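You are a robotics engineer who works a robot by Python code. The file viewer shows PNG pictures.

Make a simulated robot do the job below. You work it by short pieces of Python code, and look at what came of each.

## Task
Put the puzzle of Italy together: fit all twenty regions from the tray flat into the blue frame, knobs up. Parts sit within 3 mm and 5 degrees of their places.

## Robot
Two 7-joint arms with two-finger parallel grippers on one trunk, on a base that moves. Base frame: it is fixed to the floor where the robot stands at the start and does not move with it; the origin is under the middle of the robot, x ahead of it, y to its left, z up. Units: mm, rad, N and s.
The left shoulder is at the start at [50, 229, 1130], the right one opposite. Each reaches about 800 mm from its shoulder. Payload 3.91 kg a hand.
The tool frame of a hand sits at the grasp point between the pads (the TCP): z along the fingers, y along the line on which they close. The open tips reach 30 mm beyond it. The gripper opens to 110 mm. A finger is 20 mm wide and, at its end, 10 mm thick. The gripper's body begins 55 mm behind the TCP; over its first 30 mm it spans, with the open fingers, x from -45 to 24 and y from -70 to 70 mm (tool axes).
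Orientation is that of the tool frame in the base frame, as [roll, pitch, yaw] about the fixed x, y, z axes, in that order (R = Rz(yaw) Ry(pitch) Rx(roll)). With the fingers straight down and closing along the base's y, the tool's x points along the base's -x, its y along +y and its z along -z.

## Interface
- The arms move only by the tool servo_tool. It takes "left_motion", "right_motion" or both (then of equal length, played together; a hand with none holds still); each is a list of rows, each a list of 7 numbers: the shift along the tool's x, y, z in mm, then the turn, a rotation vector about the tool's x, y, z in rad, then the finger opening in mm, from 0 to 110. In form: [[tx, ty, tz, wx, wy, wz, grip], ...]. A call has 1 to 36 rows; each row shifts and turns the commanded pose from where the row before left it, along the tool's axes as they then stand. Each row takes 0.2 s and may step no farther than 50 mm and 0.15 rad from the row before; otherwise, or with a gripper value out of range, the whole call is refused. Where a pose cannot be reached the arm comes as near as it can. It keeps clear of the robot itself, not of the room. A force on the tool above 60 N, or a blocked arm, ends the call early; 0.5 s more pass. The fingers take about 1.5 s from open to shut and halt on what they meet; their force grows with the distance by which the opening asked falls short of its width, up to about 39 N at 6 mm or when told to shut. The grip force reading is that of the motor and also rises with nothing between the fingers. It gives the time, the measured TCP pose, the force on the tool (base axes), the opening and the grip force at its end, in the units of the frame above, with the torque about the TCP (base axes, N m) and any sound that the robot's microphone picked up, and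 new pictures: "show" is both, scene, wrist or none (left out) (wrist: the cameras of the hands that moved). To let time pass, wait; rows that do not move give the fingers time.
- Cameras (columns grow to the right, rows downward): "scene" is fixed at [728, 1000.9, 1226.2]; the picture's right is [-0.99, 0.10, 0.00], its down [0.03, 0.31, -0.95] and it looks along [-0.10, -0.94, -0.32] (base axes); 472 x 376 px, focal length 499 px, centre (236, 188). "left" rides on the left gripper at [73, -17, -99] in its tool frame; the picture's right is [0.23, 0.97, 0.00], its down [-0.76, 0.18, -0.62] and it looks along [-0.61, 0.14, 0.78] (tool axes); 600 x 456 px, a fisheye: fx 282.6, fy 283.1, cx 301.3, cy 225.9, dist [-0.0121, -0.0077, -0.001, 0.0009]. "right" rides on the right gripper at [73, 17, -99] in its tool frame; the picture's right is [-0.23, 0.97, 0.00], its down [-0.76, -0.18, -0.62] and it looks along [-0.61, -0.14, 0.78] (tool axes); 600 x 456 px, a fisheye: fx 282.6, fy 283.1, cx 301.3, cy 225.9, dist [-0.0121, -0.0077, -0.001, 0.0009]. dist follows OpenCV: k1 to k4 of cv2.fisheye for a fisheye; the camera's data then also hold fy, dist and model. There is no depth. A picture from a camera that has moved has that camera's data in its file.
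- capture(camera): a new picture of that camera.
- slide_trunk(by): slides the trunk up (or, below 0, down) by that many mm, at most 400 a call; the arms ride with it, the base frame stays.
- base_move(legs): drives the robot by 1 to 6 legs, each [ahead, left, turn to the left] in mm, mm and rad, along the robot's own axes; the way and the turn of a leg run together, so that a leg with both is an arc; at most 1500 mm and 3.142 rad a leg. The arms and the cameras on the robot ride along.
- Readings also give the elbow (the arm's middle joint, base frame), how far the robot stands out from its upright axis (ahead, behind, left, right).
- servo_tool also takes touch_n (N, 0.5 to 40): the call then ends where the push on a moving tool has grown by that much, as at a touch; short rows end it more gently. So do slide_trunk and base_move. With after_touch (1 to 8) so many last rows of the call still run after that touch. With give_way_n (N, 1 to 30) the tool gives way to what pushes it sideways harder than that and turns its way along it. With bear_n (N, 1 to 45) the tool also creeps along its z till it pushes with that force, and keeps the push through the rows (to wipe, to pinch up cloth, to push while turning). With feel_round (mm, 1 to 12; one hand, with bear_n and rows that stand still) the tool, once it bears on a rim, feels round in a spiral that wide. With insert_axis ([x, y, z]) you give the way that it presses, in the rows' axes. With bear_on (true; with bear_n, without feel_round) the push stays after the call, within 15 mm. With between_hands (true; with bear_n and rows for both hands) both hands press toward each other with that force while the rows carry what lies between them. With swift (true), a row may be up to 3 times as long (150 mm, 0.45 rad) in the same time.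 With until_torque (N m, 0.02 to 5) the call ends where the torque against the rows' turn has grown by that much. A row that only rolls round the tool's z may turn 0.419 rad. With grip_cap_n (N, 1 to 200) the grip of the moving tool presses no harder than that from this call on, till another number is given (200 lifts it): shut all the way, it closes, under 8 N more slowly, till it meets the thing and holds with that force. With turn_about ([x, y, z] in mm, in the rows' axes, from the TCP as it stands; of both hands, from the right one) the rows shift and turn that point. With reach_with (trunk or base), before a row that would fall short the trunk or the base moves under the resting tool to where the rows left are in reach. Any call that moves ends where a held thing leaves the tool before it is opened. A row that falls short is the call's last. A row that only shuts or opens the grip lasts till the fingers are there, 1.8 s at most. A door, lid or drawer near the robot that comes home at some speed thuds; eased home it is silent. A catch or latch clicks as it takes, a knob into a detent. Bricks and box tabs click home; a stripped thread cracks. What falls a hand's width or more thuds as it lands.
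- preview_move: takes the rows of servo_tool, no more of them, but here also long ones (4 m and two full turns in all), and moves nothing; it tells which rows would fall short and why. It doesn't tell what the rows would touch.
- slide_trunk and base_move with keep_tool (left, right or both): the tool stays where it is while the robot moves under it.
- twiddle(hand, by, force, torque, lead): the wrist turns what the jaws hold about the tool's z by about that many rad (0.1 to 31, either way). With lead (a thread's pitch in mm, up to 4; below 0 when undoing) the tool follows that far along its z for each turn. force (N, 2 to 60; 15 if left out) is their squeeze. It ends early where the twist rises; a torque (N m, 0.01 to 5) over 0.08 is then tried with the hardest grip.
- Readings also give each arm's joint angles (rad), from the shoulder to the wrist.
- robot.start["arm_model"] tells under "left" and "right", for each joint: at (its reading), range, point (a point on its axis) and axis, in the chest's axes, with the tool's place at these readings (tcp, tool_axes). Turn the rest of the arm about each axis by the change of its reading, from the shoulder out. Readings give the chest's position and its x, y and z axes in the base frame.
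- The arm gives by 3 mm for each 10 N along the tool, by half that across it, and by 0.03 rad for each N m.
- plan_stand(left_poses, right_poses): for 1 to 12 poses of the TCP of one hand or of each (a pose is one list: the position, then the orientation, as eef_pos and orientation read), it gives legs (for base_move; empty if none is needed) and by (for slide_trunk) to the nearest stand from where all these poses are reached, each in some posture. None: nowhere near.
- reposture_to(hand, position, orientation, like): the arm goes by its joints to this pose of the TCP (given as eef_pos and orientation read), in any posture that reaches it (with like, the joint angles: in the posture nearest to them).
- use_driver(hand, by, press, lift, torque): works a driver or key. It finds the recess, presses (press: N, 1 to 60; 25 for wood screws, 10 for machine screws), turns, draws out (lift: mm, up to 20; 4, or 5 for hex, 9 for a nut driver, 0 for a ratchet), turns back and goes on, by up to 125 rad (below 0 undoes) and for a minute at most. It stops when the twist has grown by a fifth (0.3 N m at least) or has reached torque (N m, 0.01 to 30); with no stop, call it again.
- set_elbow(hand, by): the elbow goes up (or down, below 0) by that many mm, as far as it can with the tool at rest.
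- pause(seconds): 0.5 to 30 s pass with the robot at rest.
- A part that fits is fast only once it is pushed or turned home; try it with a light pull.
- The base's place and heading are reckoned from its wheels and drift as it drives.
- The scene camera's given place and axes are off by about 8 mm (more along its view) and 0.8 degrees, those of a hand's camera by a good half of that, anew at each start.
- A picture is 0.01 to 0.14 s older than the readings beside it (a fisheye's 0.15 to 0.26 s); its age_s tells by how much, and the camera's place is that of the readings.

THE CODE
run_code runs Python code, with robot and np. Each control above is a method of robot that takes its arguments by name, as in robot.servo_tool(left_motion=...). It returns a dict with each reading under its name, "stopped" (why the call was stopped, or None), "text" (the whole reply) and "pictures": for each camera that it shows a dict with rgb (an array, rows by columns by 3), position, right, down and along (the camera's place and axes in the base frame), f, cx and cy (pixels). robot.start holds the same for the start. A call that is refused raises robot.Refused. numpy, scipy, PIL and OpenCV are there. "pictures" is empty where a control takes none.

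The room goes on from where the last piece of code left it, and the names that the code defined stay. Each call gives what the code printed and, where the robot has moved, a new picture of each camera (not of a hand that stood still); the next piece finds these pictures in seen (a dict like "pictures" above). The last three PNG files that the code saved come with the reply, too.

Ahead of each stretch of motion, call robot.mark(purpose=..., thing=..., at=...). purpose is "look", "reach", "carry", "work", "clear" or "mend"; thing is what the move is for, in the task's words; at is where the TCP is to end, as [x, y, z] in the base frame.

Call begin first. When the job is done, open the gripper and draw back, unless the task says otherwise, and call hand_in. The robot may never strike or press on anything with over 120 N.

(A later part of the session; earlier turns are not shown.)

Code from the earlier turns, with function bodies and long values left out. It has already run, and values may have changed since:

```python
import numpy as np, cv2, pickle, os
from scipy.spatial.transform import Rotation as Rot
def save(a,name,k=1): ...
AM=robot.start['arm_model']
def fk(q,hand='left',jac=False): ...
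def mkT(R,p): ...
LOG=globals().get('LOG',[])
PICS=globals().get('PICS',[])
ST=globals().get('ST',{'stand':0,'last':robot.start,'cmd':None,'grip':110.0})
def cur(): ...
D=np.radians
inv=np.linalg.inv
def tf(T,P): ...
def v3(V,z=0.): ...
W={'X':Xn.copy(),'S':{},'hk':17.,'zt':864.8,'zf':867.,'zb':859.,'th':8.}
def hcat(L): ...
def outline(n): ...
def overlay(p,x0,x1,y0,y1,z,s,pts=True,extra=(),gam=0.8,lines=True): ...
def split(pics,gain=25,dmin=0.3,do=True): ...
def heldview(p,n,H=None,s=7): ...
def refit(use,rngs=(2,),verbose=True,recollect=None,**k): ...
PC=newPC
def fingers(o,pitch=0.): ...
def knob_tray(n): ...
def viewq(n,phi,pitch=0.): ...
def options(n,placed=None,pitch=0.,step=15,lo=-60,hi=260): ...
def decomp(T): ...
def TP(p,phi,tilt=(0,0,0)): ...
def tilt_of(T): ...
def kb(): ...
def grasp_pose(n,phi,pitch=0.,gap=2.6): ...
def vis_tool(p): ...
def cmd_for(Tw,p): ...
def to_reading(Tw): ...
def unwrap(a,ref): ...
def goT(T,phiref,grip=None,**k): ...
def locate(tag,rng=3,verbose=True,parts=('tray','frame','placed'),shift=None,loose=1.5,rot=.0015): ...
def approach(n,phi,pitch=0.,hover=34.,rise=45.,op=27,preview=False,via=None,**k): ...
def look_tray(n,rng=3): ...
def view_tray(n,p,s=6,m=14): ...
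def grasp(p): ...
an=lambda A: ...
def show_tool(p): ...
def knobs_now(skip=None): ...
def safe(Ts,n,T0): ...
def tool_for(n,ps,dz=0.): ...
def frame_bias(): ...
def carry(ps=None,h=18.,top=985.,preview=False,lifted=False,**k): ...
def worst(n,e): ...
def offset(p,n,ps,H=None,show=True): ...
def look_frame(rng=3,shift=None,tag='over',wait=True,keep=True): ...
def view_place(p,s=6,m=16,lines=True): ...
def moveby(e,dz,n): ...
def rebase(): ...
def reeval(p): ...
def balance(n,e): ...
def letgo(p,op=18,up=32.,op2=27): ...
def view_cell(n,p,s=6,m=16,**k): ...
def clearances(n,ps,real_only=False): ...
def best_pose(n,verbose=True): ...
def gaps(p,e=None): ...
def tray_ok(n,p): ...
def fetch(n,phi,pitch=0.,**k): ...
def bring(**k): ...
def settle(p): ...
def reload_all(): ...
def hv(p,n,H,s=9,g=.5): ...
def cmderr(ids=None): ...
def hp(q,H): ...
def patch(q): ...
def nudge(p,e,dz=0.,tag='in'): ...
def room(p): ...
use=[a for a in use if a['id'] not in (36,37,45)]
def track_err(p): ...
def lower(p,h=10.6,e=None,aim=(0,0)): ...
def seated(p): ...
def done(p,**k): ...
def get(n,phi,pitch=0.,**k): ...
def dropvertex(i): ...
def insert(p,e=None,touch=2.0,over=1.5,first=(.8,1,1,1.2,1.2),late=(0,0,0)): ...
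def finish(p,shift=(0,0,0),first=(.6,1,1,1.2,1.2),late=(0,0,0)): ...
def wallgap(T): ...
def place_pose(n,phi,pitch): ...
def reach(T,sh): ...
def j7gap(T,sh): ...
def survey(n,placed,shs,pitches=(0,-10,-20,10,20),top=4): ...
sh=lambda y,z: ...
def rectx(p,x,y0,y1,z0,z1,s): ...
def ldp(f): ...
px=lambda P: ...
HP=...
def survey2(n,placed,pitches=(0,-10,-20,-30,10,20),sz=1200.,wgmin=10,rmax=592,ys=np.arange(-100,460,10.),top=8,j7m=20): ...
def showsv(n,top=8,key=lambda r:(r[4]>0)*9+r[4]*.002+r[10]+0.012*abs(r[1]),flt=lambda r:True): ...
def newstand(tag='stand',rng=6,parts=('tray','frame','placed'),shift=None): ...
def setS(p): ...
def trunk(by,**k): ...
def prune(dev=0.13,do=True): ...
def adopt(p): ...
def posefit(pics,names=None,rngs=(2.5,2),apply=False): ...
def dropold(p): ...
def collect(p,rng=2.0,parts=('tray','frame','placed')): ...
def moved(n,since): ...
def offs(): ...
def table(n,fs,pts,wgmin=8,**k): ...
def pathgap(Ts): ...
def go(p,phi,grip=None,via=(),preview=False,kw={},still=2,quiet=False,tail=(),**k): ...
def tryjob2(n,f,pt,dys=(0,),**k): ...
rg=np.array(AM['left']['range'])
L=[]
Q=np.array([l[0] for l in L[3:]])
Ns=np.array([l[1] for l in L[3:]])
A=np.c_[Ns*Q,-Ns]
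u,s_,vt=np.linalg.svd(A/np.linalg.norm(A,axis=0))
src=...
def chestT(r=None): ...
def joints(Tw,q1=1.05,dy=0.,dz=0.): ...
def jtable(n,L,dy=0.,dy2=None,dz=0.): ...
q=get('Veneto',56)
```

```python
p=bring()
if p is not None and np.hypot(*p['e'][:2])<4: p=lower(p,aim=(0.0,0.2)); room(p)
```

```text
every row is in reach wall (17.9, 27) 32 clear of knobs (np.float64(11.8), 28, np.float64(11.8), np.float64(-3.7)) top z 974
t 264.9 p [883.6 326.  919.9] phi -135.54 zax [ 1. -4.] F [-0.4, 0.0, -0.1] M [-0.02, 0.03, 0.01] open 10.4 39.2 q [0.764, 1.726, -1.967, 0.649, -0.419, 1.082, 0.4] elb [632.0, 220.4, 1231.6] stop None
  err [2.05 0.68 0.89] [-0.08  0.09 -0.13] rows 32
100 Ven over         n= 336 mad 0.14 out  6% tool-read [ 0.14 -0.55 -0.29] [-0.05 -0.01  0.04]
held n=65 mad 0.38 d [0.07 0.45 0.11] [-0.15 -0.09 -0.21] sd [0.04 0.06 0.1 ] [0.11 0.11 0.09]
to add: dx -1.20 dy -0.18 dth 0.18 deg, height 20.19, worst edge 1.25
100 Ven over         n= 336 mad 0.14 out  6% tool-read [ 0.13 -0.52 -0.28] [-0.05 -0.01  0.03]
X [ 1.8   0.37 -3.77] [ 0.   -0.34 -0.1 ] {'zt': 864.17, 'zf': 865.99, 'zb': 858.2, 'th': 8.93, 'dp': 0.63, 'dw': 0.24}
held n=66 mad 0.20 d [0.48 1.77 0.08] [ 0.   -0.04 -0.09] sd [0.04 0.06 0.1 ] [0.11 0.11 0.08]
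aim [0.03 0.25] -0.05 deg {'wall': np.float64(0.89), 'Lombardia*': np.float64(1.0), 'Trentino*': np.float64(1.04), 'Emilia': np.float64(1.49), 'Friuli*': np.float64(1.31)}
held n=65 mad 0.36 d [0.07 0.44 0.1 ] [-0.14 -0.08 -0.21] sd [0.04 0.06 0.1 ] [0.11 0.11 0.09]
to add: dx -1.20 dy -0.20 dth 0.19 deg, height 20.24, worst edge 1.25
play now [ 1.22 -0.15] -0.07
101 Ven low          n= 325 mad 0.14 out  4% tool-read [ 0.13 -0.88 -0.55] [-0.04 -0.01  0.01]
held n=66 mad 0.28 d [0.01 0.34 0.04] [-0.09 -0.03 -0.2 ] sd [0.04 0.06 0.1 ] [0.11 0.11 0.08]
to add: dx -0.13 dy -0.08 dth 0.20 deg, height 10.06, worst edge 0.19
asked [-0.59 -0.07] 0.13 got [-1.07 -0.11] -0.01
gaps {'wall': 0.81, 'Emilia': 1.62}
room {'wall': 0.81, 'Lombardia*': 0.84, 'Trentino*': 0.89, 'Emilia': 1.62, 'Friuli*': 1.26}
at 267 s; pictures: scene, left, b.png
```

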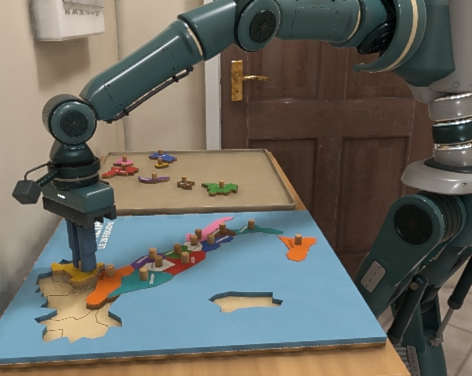

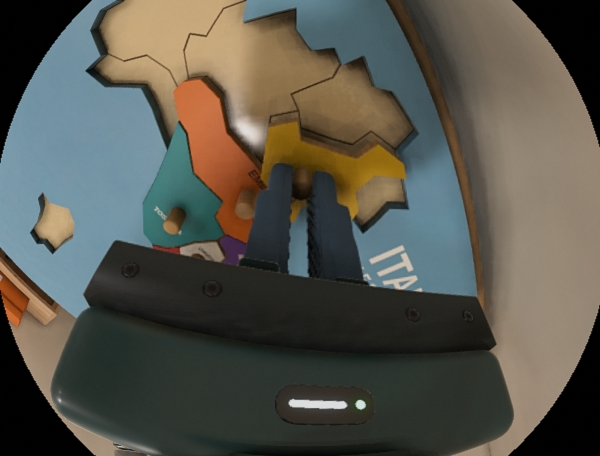

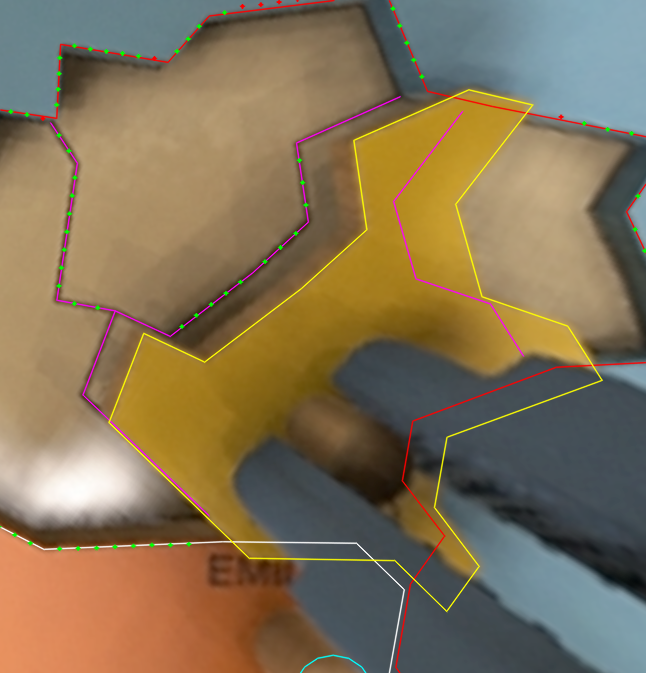

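```python
p=finish(p,shift=(0,0.1,0))
if seated(p): q=done(p)
```

```text
t 269.8 p [881.8 325.6 899. ] phi -135.54 zax [ 0. -3.] F [-0.3, -0.3, 1.0] M [-0.03, -0.02, -0.03] open 10.4 38.9 q [0.768, 1.663, -2.091, 0.6, -0.283, 1.059, 0.353] elb [636.1, 208.5, 1219.3] stop stopped in row 10 (left hand): the force on the tool changed by as much as was asked; the commanded pose now lies on the row's line, as far along as the tool got
102 Ven in           n= 303 mad 0.15 out  3% tool-read [ 0.5  -0.73  0.2 ] [-0.09 -0.04  0.05]
to add: dx -0.52 dy -0.10 dth 0.07 deg, height 0.10 (-0.0..0.2), worst edge 0.54
held n=60 mad 0.19 d [-0.14  0.07 -0.4 ] [-0.79 -0.13  0.02] sd [0.05 0.1  0.26] [0.35 0.39 0.11]
gaps {'wall': 0.47, 'Emilia': 1.84}
room {'wall': 0.47, 'Lombardia*': 0.44, 'Trentino*': 0.39, 'Emilia': 1.84, 'Friuli*': 0.96}
SEATED
103 Ven left         n= 355 mad 0.13 out  1% tool-read [ 0.33 -0.29  0.84] [-0.05  0.02  0.08]
Veneto lies off by [0.63 0.36] -0.14 deg worst edge 0.73 pts 53 None
103 Ven left         n= 355 mad 0.12 out  1% tool-read [ 0.3  -0.21  0.84] [-0.04  0.02  0.07]
X [ 1.79  0.39 -3.8 ] [-0.   -0.34 -0.11] {'zt': 864.2, 'zf': 866.02, 'zb': 858.22, 'th': 8.94, 'dp': 0.64, 'dw': 0.24}
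{'Sic': (-0.2, 0.4, -0.1), 'Pug': (0.2, -0.7, -0.1), 'Cam': (-0.1, -0.5, 0.3), 'Laz': (-0.4, 0.3, -0.1), 'Mol': (-0.8, 0.4, -1.3), 'Abr': (-0.2, 0.8, 0.6), 'Mar': (0.4, 0.1, -0.4), 'Umb': (-1.4, -0.1, -0.5), 'Tos': (-0.1, 0.6, 0.0), 'Bas': (0.5, -0.4, 0.5), 'Cal': (0.4, 0.2, 0.2), 'Emi': (-0.2, 0.8, -0.1), 'Ven': (0.6, 0.4, -0.1)}
at 273 s; pictures: scene, left, a.png, b.png
```

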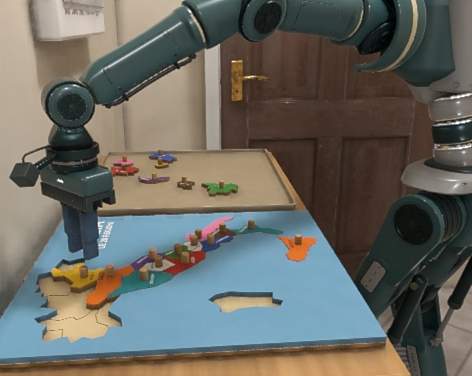

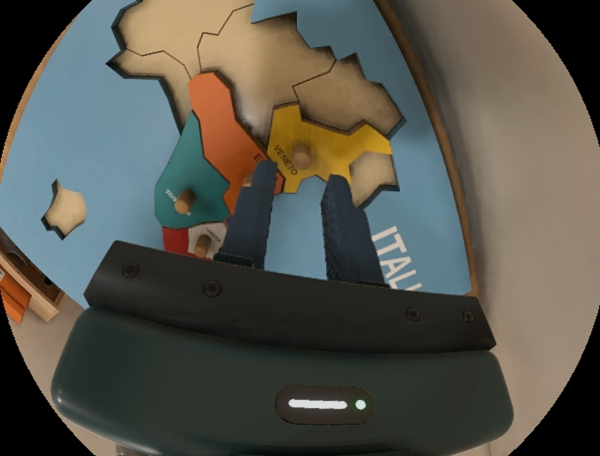

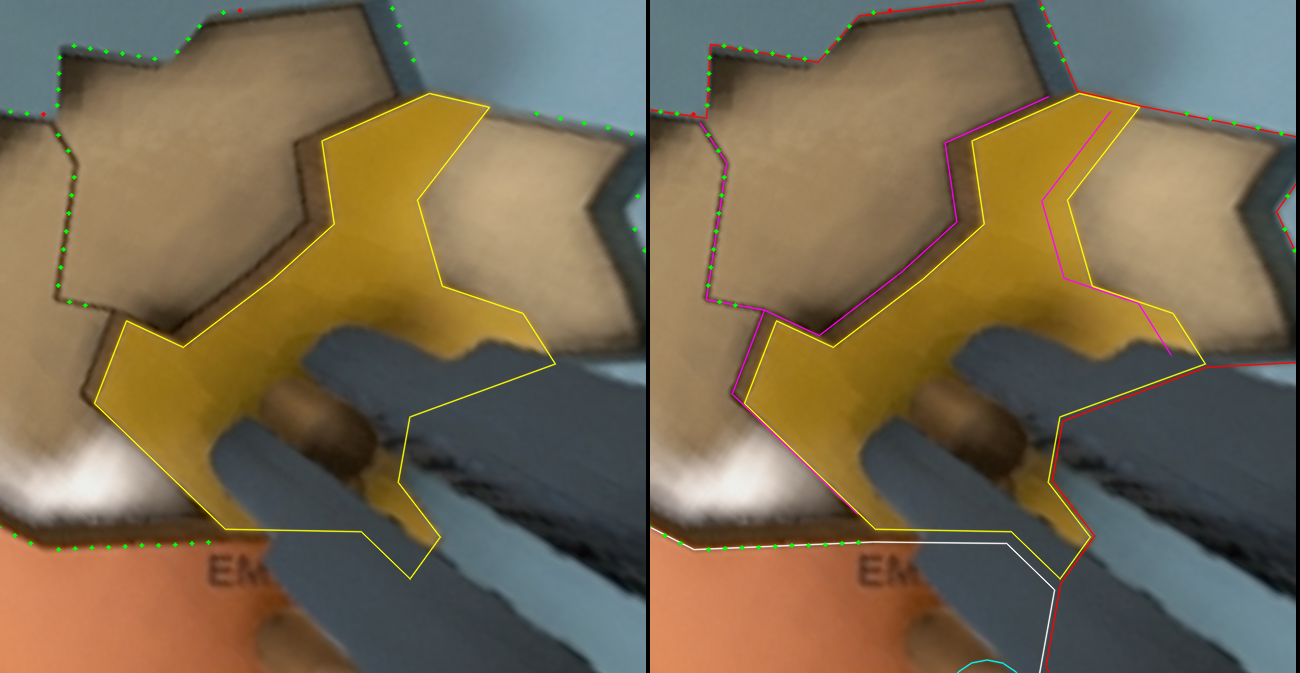

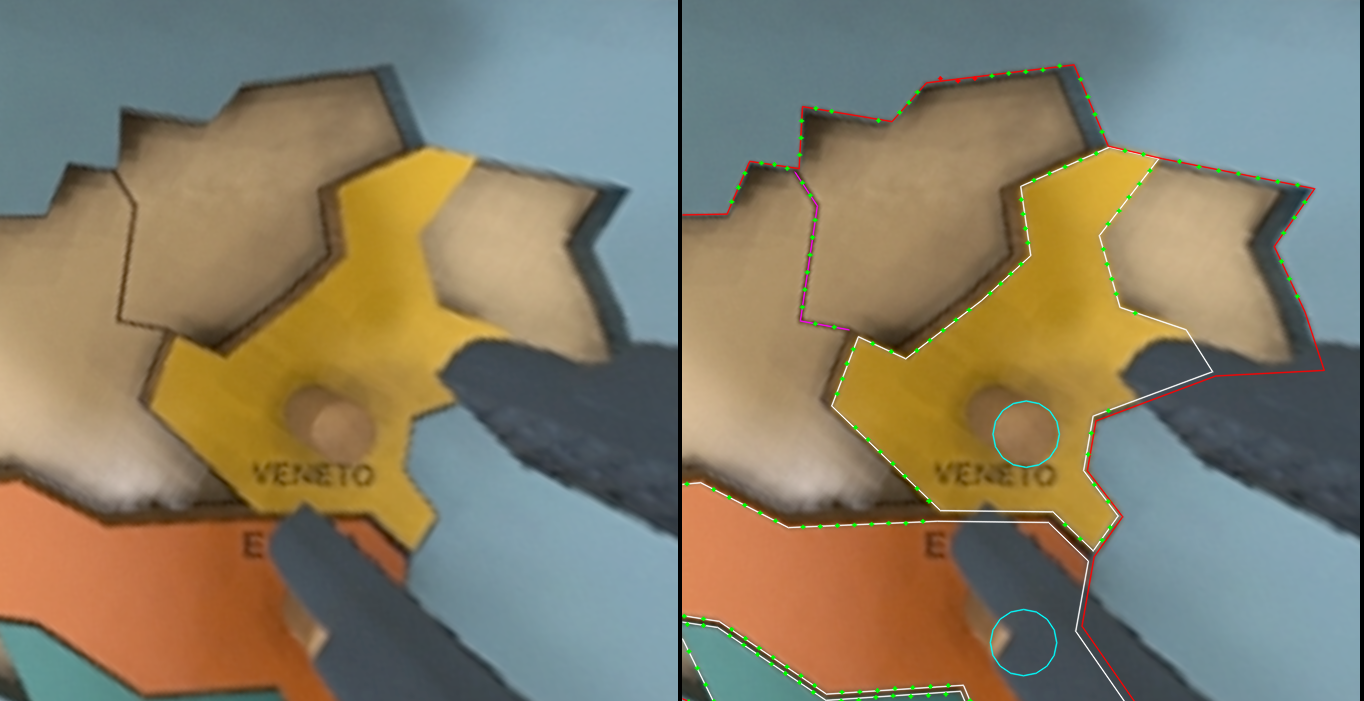

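```python
n='Friuli'; best_pose(n); p=approach(n,D(235),D(-20))
if p is not None: print(tray_ok(n,p)); save(view_tray(n,p,s=10),'a.png')
```

```text
aim [0.08 0.31] -0.08 deg {'wall': np.float64(0.83), 'Veneto': np.float64(0.81)}
every row is in reach wall (17.8, 0) 17
t 276.3 p [ 736.4 -112.8  930.5] phi -124.88 zax [-191. -282.] F [0.5, -1.1, 0.7] M [0.0, 0.04, 0.0] open 26.5 0.1 q [0.246, 1.653, -0.674, 1.737, -1.204, 0.97, 1.962] elb [649.6, 185.6, 1234.0] stop None
  err [-0.21 -3.    1.58] [-0.09 -0.24  0.13] rows 17
104 Fri over         n= 162 mad 0.16 out  1% tool-read [ 0.08  0.16 -0.08] [-0.08  0.01  0.06]
Friuli knob moved [1.41 0.36] pics [104]
tray pose moved [-0.12 -0.22] -0.65 knob [-0.21 -1.71] pts 19
to go [ -0.14  -0.41 -31.48] [ 0.21  0.12 -0.18]
tray fit 19 good 0.95
True
at 277 s; pictures: scene, left, a.png
```

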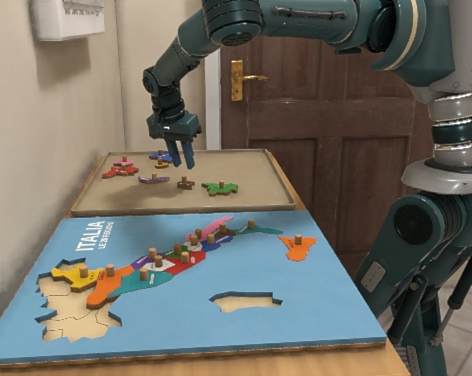

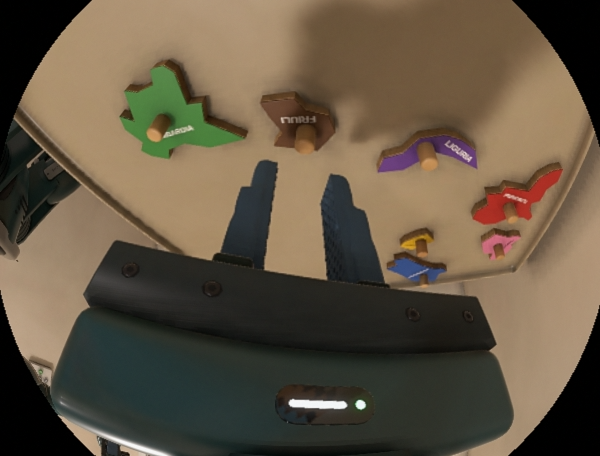

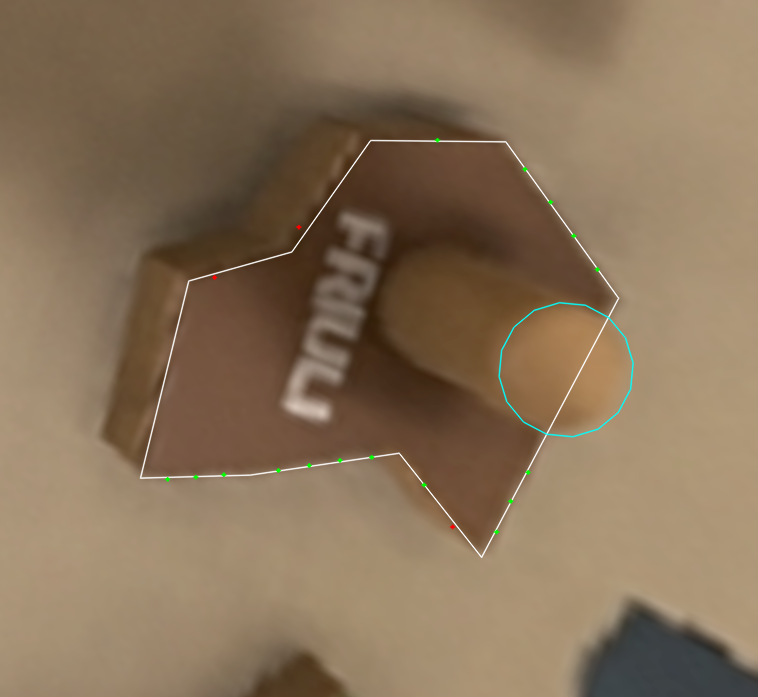

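```python
a=view_tray(n,p,s=8); q=grasp(p)
if q is not None:
    save(hcat([a,heldview(q,n,s=10)]),'a.png'); refit(use,(2,),recollect=use[-3:],verbose=2,it=4); split(use); prune(); rebase()
    print(carry(best_pose(n),preview=True,turn=(.14,.75)))
```

```text
t 278.7 p [ 738.5 -112.   902. ] phi -124.88 zax [-191. -282.] F [-0.7, -0.4, -0.2] M [0.02, 0.01, 0.02] open 26.5 0.1 q [0.223, 1.587, -0.691, 1.695, -1.253, 0.939, 1.95] elb [652.9, 183.9, 1215.2] stop None
  err [ 2.03 -1.78  4.56] [-0.31 -0.35  0.31] rows 8
t 279.9 p [ 738.5 -111.9  902.1] phi -124.88 zax [-191. -282.] F [0.4, 0.2, -0.4] M [0.01, -0.02, -0.02] open 10.6 38.8 q [0.223, 1.587, -0.691, 1.695, -1.253, 0.939, 1.95] elb [653.8, 182.1, 1214.6] stop None
105 Fri grip         n= 127 mad 0.16 out  0% tool-read [-0.5   0.45 -1.18] [-0.1   0.14  0.02]
held n=20 mad 0.18 d [-0.61  0.51  0.12] [-0.05 -0.01  0.86] sd [0.24 0.16 0.24] [0.17 0.17 0.4 ]
knob in tool [4.63 0.08 2.99]
104 Fri over         n= 161 mad 0.14 out  1% tool-read [ 0.13  0.08 -0.05] [-0.05  0.01  0.04]
105 Fri grip         n= 127 mad 0.15 out  0% tool-read [-0.47  0.34 -1.15] [-0.02  0.11  0.01]
X [ 1.79  0.38 -3.83] [-0.   -0.34 -0.11] {'zt': 864.25, 'zf': 866.07, 'zb': 858.27, 'th': 8.94, 'dp': 0.63, 'dw': 0.24}
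held n=20 mad 0.22 d [-0.21  0.46  0.03] [-0.02 -0.    0.36] sd [0.16 0.16 0.12] [0.11 0.11 0.37]
aim [0.08 0.3 ] -0.08 deg {'wall': np.float64(0.83), 'Veneto': np.float64(0.81)}
every row is in reach wall (19.7, 19) 24 clear of knobs (np.float64(27.2), 20, np.float64(27.2), np.float64(-4.1)) top z 975
None
at 280 s; pictures: scene, left, a.png
```

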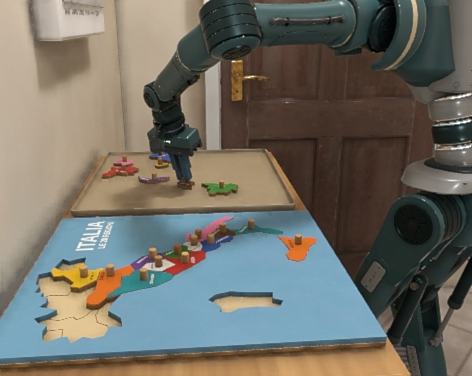

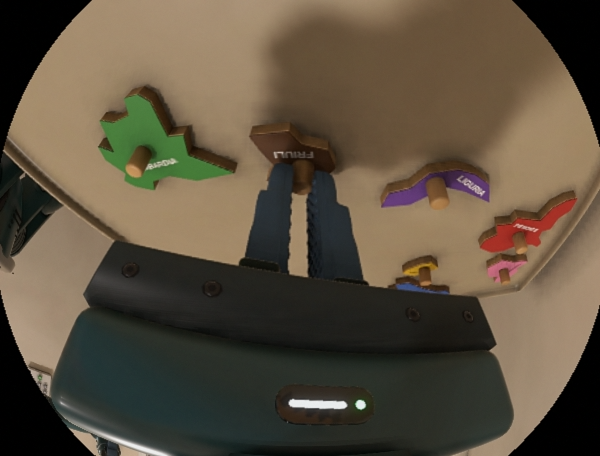

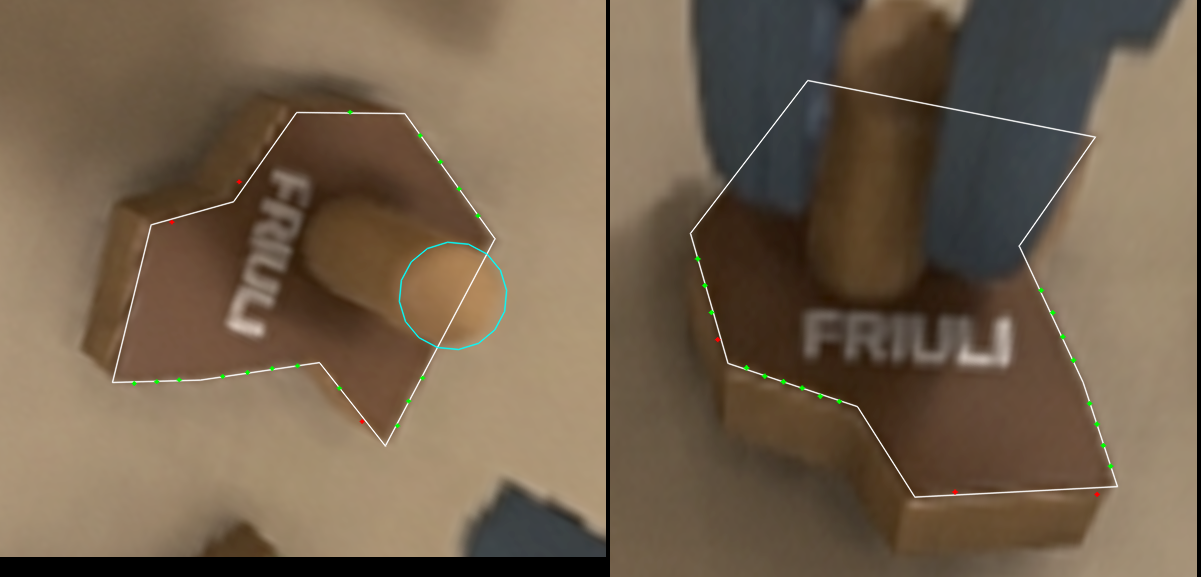

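```python
p=bring(turn=(.14,.75))
if p is not None: save(hcat([heldview(p,n,H=p['H'],s=12),view_place(p,s=9,m=20)]),'a.png')
```

```text
every row is in reach wall (19.7, 19) 24 clear of knobs (np.float64(27.2), 20, np.float64(27.2), np.float64(-4.1)) top z 975
t 284.9 p [912.4 287.8 921.8] phi -19.06 zax [ 328. -115.] F [-0.4, -0.4, 0.4] M [0.0, 0.0, 0.01] open 10.6 39.0 q [0.646, 1.861, -1.845, 0.979, -0.15, 0.637, 2.278] elb [615.5, 234.8, 1274.5] stop None
  err [ 0.35 -0.86  0.16] [-0.4  -0.17  0.  ] rows 24
106 Fri over         n= 305 mad 0.21 out  1% tool-read [-0.41  0.34  0.5 ] [ 0.04 -0.01 -0.06]
held n=31 mad 0.15 d [-0.14  0.02  0.05] [-0.06 -0.01 -0.25] sd [0.11 0.07 0.11] [0.11 0.11 0.23]
to add: dx 0.64 dy 0.53 dth 0.17 deg, height 19.24, worst edge 0.86
106 Fri over         n= 306 mad 0.18 out  0% tool-read [-0.42  0.3   0.5 ] [ 0.04 -0.02 -0.06]
X [ 1.79  0.38 -3.88] [-0.   -0.34 -0.11] {'zt': 864.29, 'zf': 866.11, 'zb': 858.32, 'th': 8.92, 'dp': 0.63, 'dw': 0.24}
held n=20 mad 0.19 d [-0.2   0.46  0.03] [-0.02 -0.01  0.37] sd [0.16 0.16 0.12] [0.11 0.11 0.37]
aim [0.05 0.31] 0.02 deg {'wall': np.float64(0.86), 'Veneto': np.float64(0.87)}
held n=31 mad 0.16 d [-0.16  0.02  0.05] [-0.06 -0.01 -0.27] sd [0.11 0.07 0.11] [0.11 0.11 0.23]
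to add: dx 0.63 dy 0.53 dth 0.28 deg, height 19.24, worst edge 0.89
at 285 s; pictures: scene, left, b.png, a.png
```

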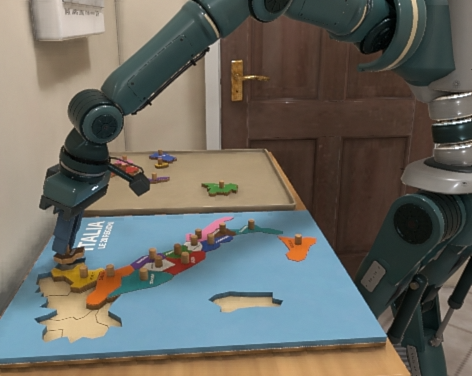

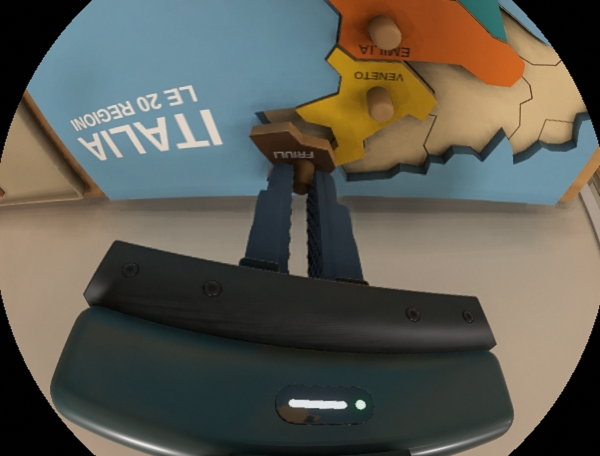

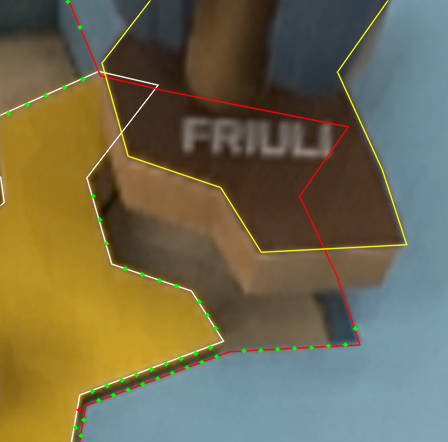

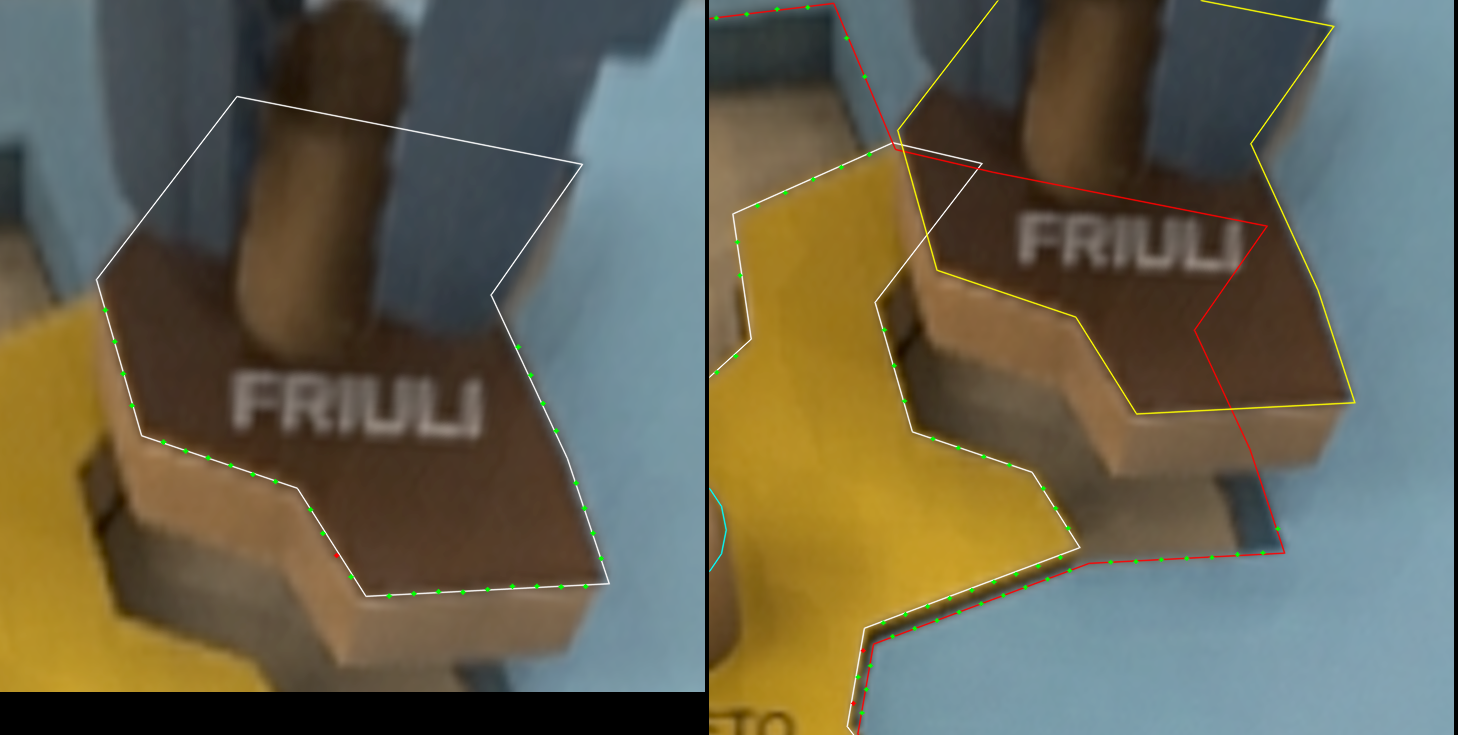

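```python
adopt(p); p=lower(p); room(p); save(view_place(p,s=10,m=14),'b.png')
```

```text
held n=31 mad 0.15 d [-0.03  0.01  0.05] [-0.06 -0.01 -0.05] sd [0.11 0.07 0.11] [0.11 0.11 0.22]
to add: dx 0.73 dy 0.51 dth 0.44 deg, height 19.30, worst edge 0.98
play now [-0.48  0.6 ] -0.1
107 Fri low          n= 289 mad 0.17 out  1% tool-read [ 0.74  0.09 -0.25] [-0.01 -0.03 -0.01]
held n=26 mad 0.21 d [-0.05 -0.02  0.06] [-0.03 -0.   -0.16] sd [0.13 0.08 0.12] [0.11 0.11 0.24]
to add: dx -0.48 dy -0.52 dth -0.09 deg, height 10.74, worst edge 0.74
asked [0.5  0.81] 0.36 got [1.22 1.03] 0.53
gaps {'wall': 0.46, 'Veneto': 0.68}
room {'wall': 0.46, 'Veneto': 0.68}
at 287 s; pictures: scene, left, b.png
```

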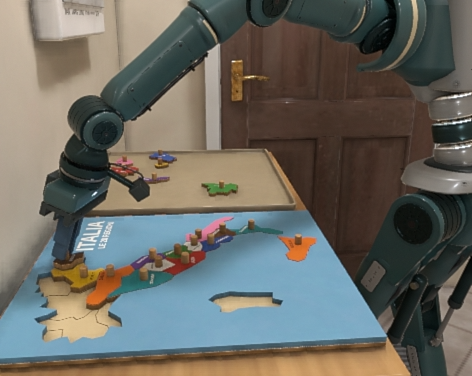

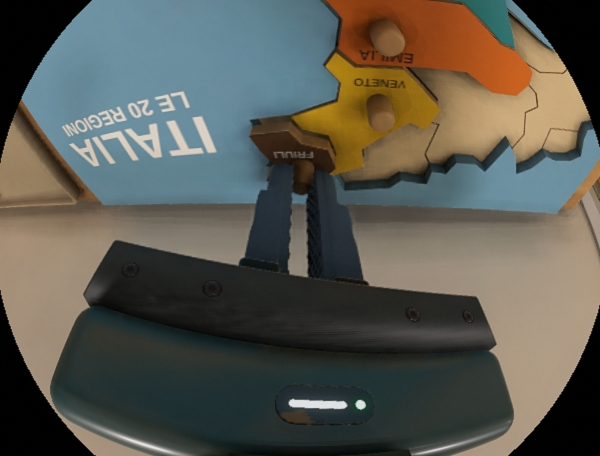

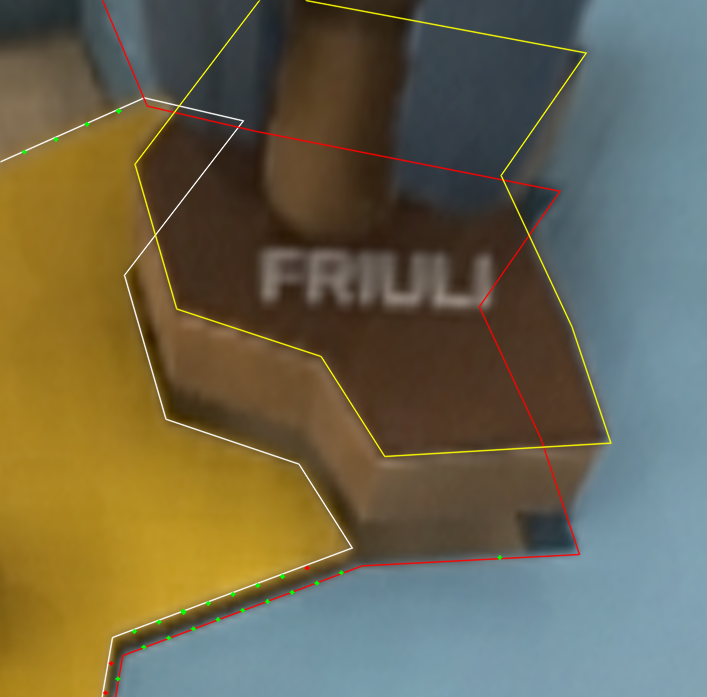

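```python
p=finish(p,shift=(-0.25,-0.25,0))
if seated(p): q=done(p)
```

```text
t 288.9 p [912.9 289.3 910.8] phi -18.48 zax [ 329. -110.] F [0.1, 0.0, 1.4] M [0.01, -0.02, -0.02] open 10.6 38.8 q [0.661, 1.829, -1.881, 0.955, -0.117, 0.627, 2.265] elb [617.0, 230.5, 1263.4] stop stopped in row 6 (left hand): the force on the tool changed by as much as was asked; the commanded pose now lies on the row's line, as far along as the tool got
108 Fri in           n= 292 mad 0.16 out  0% tool-read [-0.45 -0.76  0.29] [-0.04  0.01 -0.02]
to add: dx -0.37 dy 0.10 dth -0.16 deg, height 8.15 (8.0..8.3), worst edge 0.42
held n=25 mad 0.15 d [-0.37 -0.01  0.4 ] [-0.04  0.14 -0.43] sd [0.33 0.11 0.34] [0.4  0.54 0.43]
gaps {'wall': 0.49, 'Veneto': 1.19}
room {'wall': 0.49, 'Veneto': 1.19}
NOT SEATED
at 289 s; pictures: scene, a.png
```

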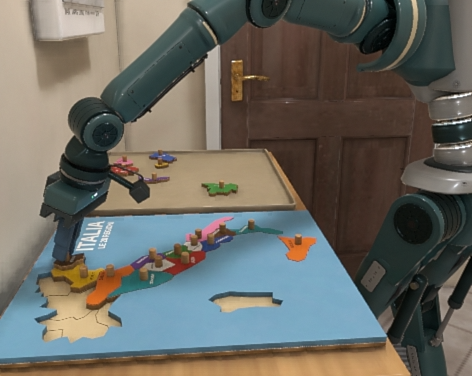

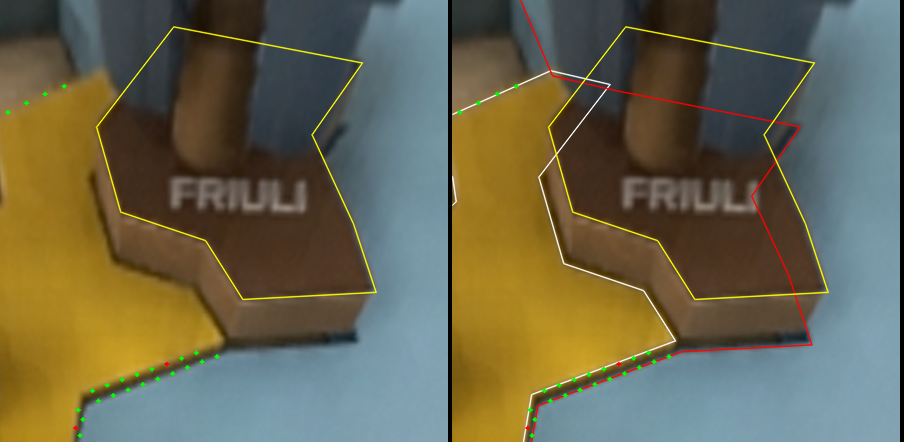

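```python
Tp=p['Tc']@PC[n]['H']; V=outline(n)
save(hcat([overlay(p,880,925,250,310,W['zf'],16,lines=False,pts=False,gam=.6),overlay(p,880,925,250,310,W['zf'],16,pts=False,gam=.6,extra=[(tf(Tp,v3(V,-8.)),(0,255,0)),(tf(Tp,v3(V)),(255,255,0))])]),'a.png'); print(ST['last']['left_mean force'],ST['last']['left_moment'])
```

```text
[-0.37, 0.03, 0.16] [0.0, 0.03, 0.05]
at 289 s; pictures: a.png
```

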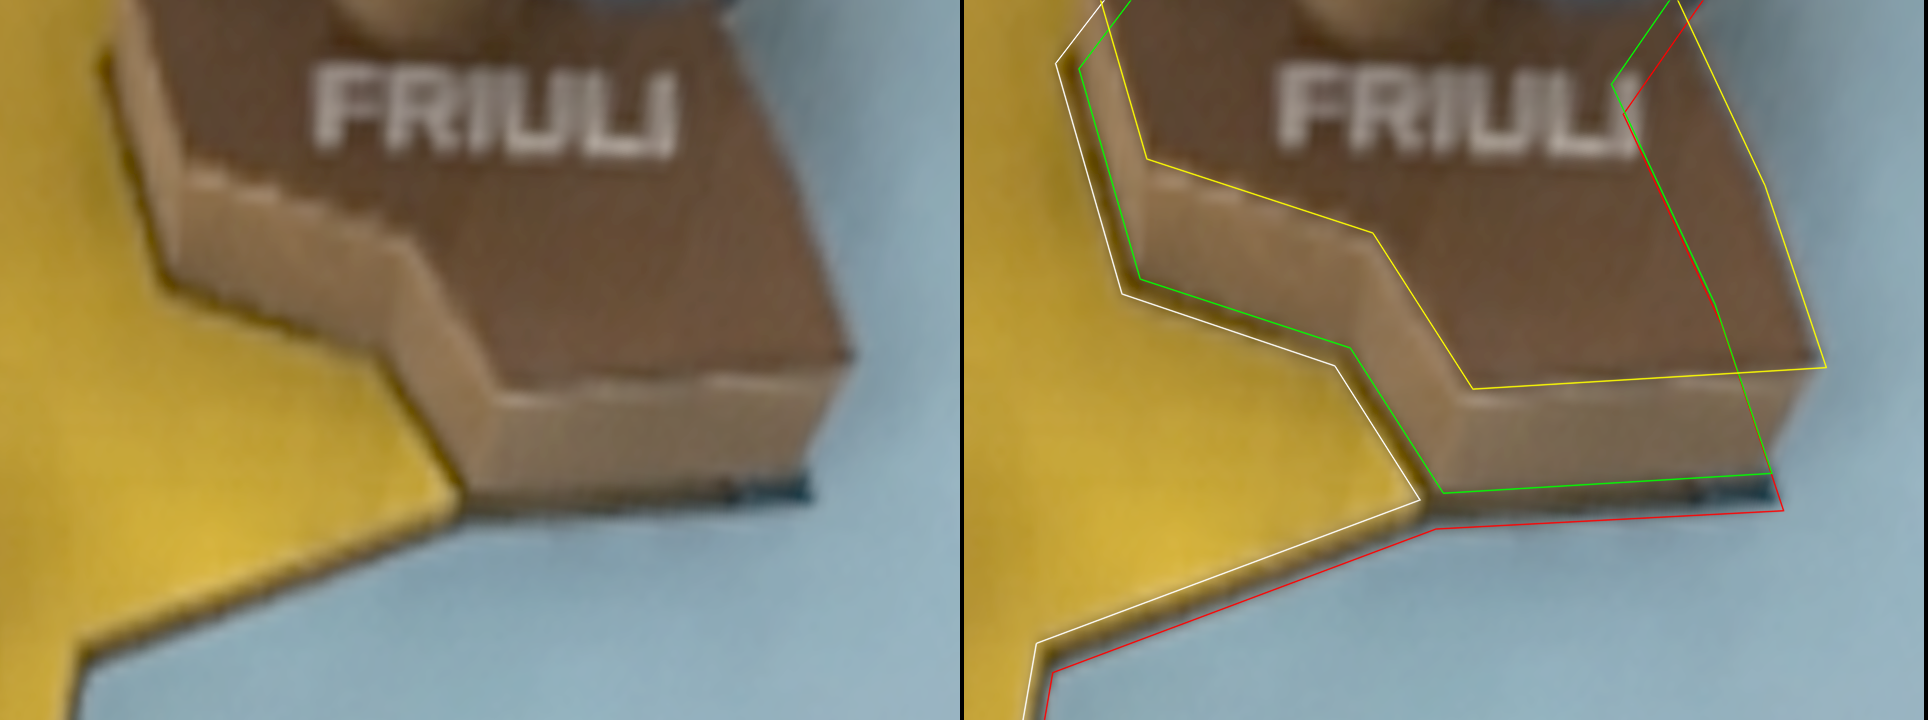

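```python
p=finish(p,shift=(-0.55,0.1,0),first=(-0.2,0.3,.6,1,1.2))
if seated(p): q=done(p)
```

```text
t 292.3 p [912.5 288.9 903.3] phi -18.48 zax [ 329. -110.] F [0.3, -0.5, 0.4] M [0.02, -0.02, -0.01] open 10.6 39.3 q [0.675, 1.812, -1.913, 0.944, -0.089, 0.62, 2.244] elb [620.9, 232.2, 1256.4] stop stopped in row 11 (left hand): the force on the tool changed by as much as was asked; the commanded pose now lies on the row's line, as far along as the tool got
109 Fri in           n= 306 mad 0.15 out  0% tool-read [-0.66 -0.9  -0.45] [-0.03 -0.09 -0.06]
to add: dx 0.25 dy -0.01 dth -0.12 deg, height 0.30 (0.1..0.5), worst edge 0.28
held n=31 mad 0.52 d [-3.66  0.13  2.78] [-0.58 -0.19 -1.09] sd [0.32 0.16 0.37] [0.4  0.53 0.45]
gaps {'wall': 0.65, 'Veneto': 0.58}
room {'wall': 0.65, 'Veneto': 0.58}
SEATED
110 Fri left         n= 319 mad 0.18 out  3% tool-read [-0.04 -0.92 -0.04] [-0.03 -0.05 -0.07]
Friuli lies off by [0.56 0.48] -0.54 deg worst edge 0.80 pts 27 None
110 Fri left         n= 319 mad 0.14 out  2% tool-read [-0.08 -0.81 -0.03] [-0.03 -0.05 -0.06]
X [ 1.8   0.34 -3.84] [-0.   -0.34 -0.11] {'zt': 864.27, 'zf': 866.09, 'zb': 858.3, 'th': 8.92, 'dp': 0.63, 'dw': 0.24}
{'Sic': (-0.2, 0.4, -0.1), 'Pug': (0.2, -0.7, -0.1), 'Cam': (-0.1, -0.5, 0.3), 'Laz': (-0.4, 0.3, -0.1), 'Mol': (-0.8, 0.4, -1.3), 'Abr': (-0.2, 0.8, 0.6), 'Mar': (0.4, 0.1, -0.4), 'Umb': (-1.4, -0.1, -0.5), 'Tos': (-0.1, 0.6, 0.0), 'Bas': (0.5, -0.4, 0.5), 'Cal': (0.4, 0.2, 0.2), 'Emi': (-0.1, 0.8, -0.1), 'Ven': (0.4, 0.2, 0.0), 'Fri': (0.6, 0.4, -0.7)}
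at 295 s; pictures: scene, left, a.png, b.png
```

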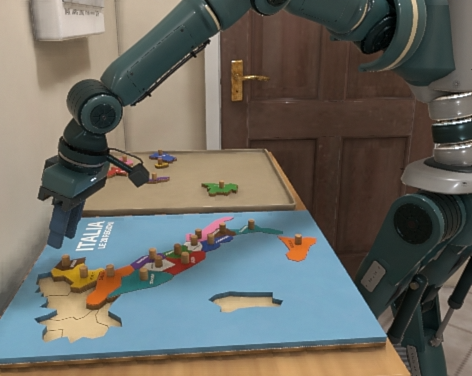

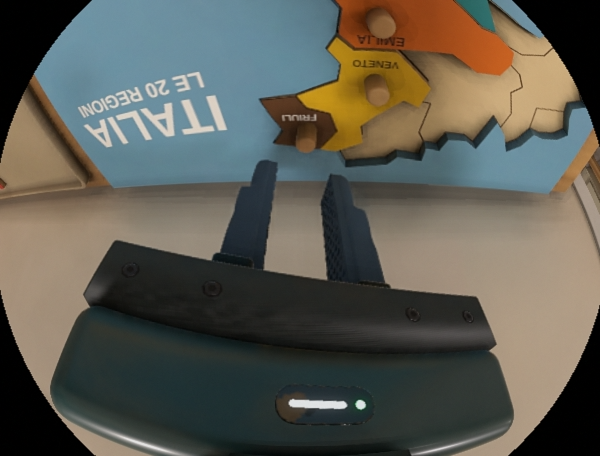

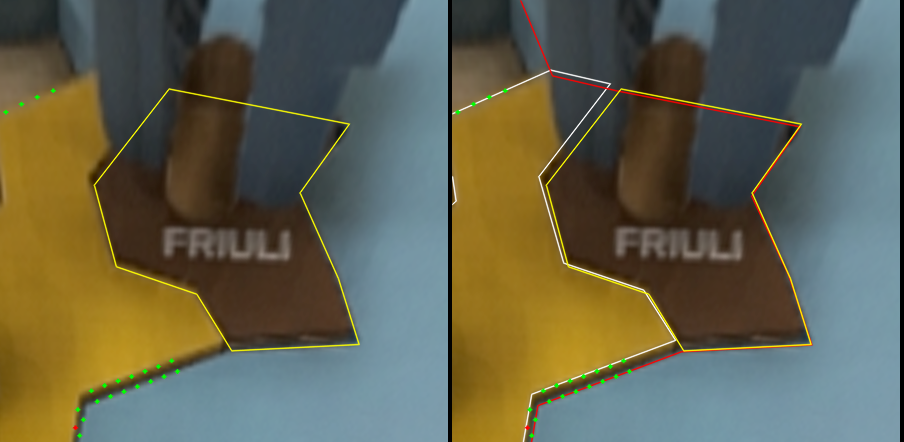

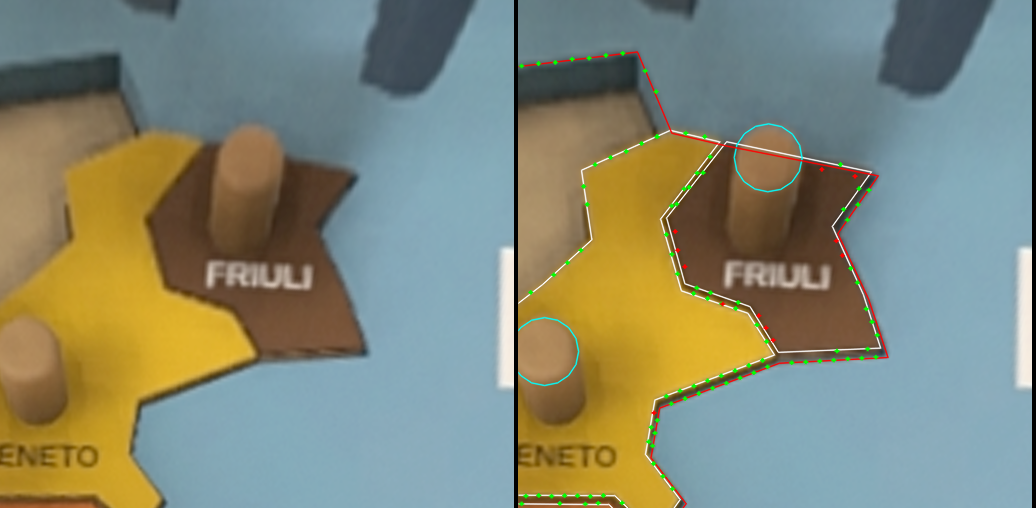

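```python
moved('Veneto',104); table('Liguria',(100,110,120,130,140,240,250,260,270),(0,-10))
table('Lombardia',(100,110,120,130,160,170),(0,-10,-20)); best_pose('Liguria'); best_pose('Trentino'); best_pose('Lombardia')
```

```text
Liguria turn -73
   100   0 wall  98  63 room 73.2 seen 0.74 err 0.33 0:[10,11 joint 7 a 28.0]
   100 -10 wall  93  76 room 71.0 seen 0.78 err 0.33 0:ok
   110   0 wall  88  59 room 75.6 seen 0.73 err 0.35 0:[10,11 joint 7 a 9.0]
   110 -10 wall  79  70 room 73.3 seen 0.76 err 0.35 0:ok
   120   0 wall  76  57 room 77.0 seen 0.62 err 0.39 0:[10,11 joint 3 a 5.0]
   120 -10 wall  63  67 room 75.2 seen 0.72 err 0.35 0:ok
   130   0 wall  66  58 room 78.8 seen 0.59 err 0.43 0:[10,11 joint 3 a 5.0]
   130 -10 wall  49  65 room 76.7 seen 0.60 err 0.43 0:ok
   140   0 wall  58  60 room 81.2 seen 0.47 err 0.80 0:[11 joint 3 a 59.0]
   140 -10 wall  39  66 room 78.9 seen 0.51 err 0.61 0:ok
   240   0 wall  98  27 room 70.7 seen 0.40 err 0.95 0:[11 joint 3 a 40.0]
   250   0 wall  97  31 room 70.1 seen 0.47 err 0.52 0:[11 the arm i 31.0]
   260   0 wall  98  33 room 70.3 seen 0.44 err 0.42 0:[11 joint 3 a 39.0]
   260 -10 wall  95   8 room 68.9 seen 0.47 err 0.41 0:[10,11 the arm i 54.0]
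   270   0 wall 100  37 room 71.3 seen 0.26 err 0.64 0:[11 joint 3 a 39.0]
   270 -10 wall 100  13 room 69.5 seen 0.39 err 0.46 0:[10,11 joint 3 a 56.0]
Lombardia turn -82
   100   0 wall 253  13 room 34.9 seen 0.69 err 0.25 0:[10,11 joint 7 a 38.0]
   100 -10 wall 249  27 room 33.7 seen 0.70 err 0.25 0:[10,11 joint 7 a 11.0]
   100 -20 wall 244  41 room 32.6 seen 0.71 err 0.25 0:ok
   110 -10 wall 235  20 room 33.9 seen 0.69 err 0.25 0:ok
   110 -20 wall 227  34 room 32.3 seen 0.70 err 0.25 0:ok
   120 -10 wall 218  15 room 35.2 seen 0.68 err 0.26 0:ok
   120 -20 wall 207  27 room 33.2 seen 0.69 err 0.26 0:ok
   130 -10 wall 204  12 room 37.5 seen 0.69 err 0.29 0:ok
   130 -20 wall 190  22 room 35.2 seen 0.69 err 0.28 0:ok
   160   0 wall 208  12 room 47.3 seen 0.64 err 0.32 0:[10,11 joint 3 a 22.0]
   160 -10 wall 185  15 room 44.9 seen 0.66 err 0.31 0:[11 the arm i 9.0]
   160 -20 wall 164  18 room 42.6 seen 0.70 err 0.27 0:ok
   170   0 wall 211  20 room 45.6 seen 0.63 err 0.37 0:[10,11 joint 3 a 22.0]
   170 -10 wall 186  20 room 43.2 seen 0.64 err 0.36 0:[11 joint 3 a 37.0]
   170 -20 wall 165  20 room 40.8 seen 0.64 err 0.35 0:ok
aim [0.08 0.23] 0.10 deg {'wall': np.float64(0.66), 'Piemonte*': np.float64(1.02), 'Emilia': np.float64(0.78), 'Toscana': np.float64(0.72)}
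aim [-0.05  0.11] -0.04 deg {'wall': np.float64(0.76), 'Veneto': np.float64(0.81), 'Lombardia*': np.float64(1.13)}
aim [-0.19  0.12] -0.28 deg {'wall': np.float64(0.8), 'Veneto': np.float64(0.93), 'Piemonte*': np.float64(1.05), 'Trentino*': np.float64(1.18), 'Emilia': np.float64(0.75)}
at 295 s; pictures: scene
```

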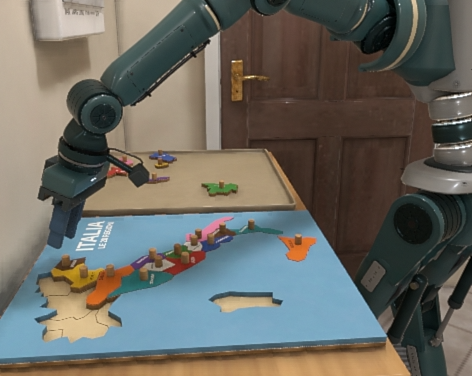

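```python
src='''
def wallgap(T):
    P=tf(T,HP); g=968+0.021*(P[:,1]-80)-P[:,0]; box=(P[:,2]>1178)&(P[:,1]<125); return np.where(box,np.minimum(g,925-P[:,0]),g).min()
'''
open('/workdir/runs/start0/sd.py','a').write(src); exec(src)
n='Liguria'; p0=cur()[:3,3]; via=[[p0[0]-30,p0[1]-10,975],[760,200,975],[790,-140,965]]
p=approach(n,D(118),D(-14),via=via,turn=(0.12,0.92))
if p is not None: print(tray_ok(n,p)); save(view_tray(n,p,s=8),'a.png')
```

```text
every row is in reach wall (29.9, 19) 36
t 302.4 p [ 805.4 -150.6  927.2] phi 118.01 zax [-115.  217.] F [0.1, 0.0, -0.6] M [-0.03, 0.0, 0.02] open 26.8 0.0 q [0.918, 1.11, -0.951, 1.237, -1.833, 1.749, 0.019] elb [674.9, 64.9, 1141.1] stop None
  err [-0.47  0.58 -1.29] [ 0.2   0.07 -0.08] rows 36
111 Lig over         n=  68 mad 0.16 out  5% tool-read [-0.86  0.21  0.32] [ 0.06  0.04 -0.01]
Liguria knob moved [-0.71  0.15] pics [111]
tray pose moved [0.12 0.39] -0.01 knob [-0.23 -0.24] pts 44
to go [  0.91  -1.03 -29.65] [-0.07 -0.11  0.1 ]
tray fit 44 good 0.93
True
at 303 s; pictures: scene, left, a.png
```

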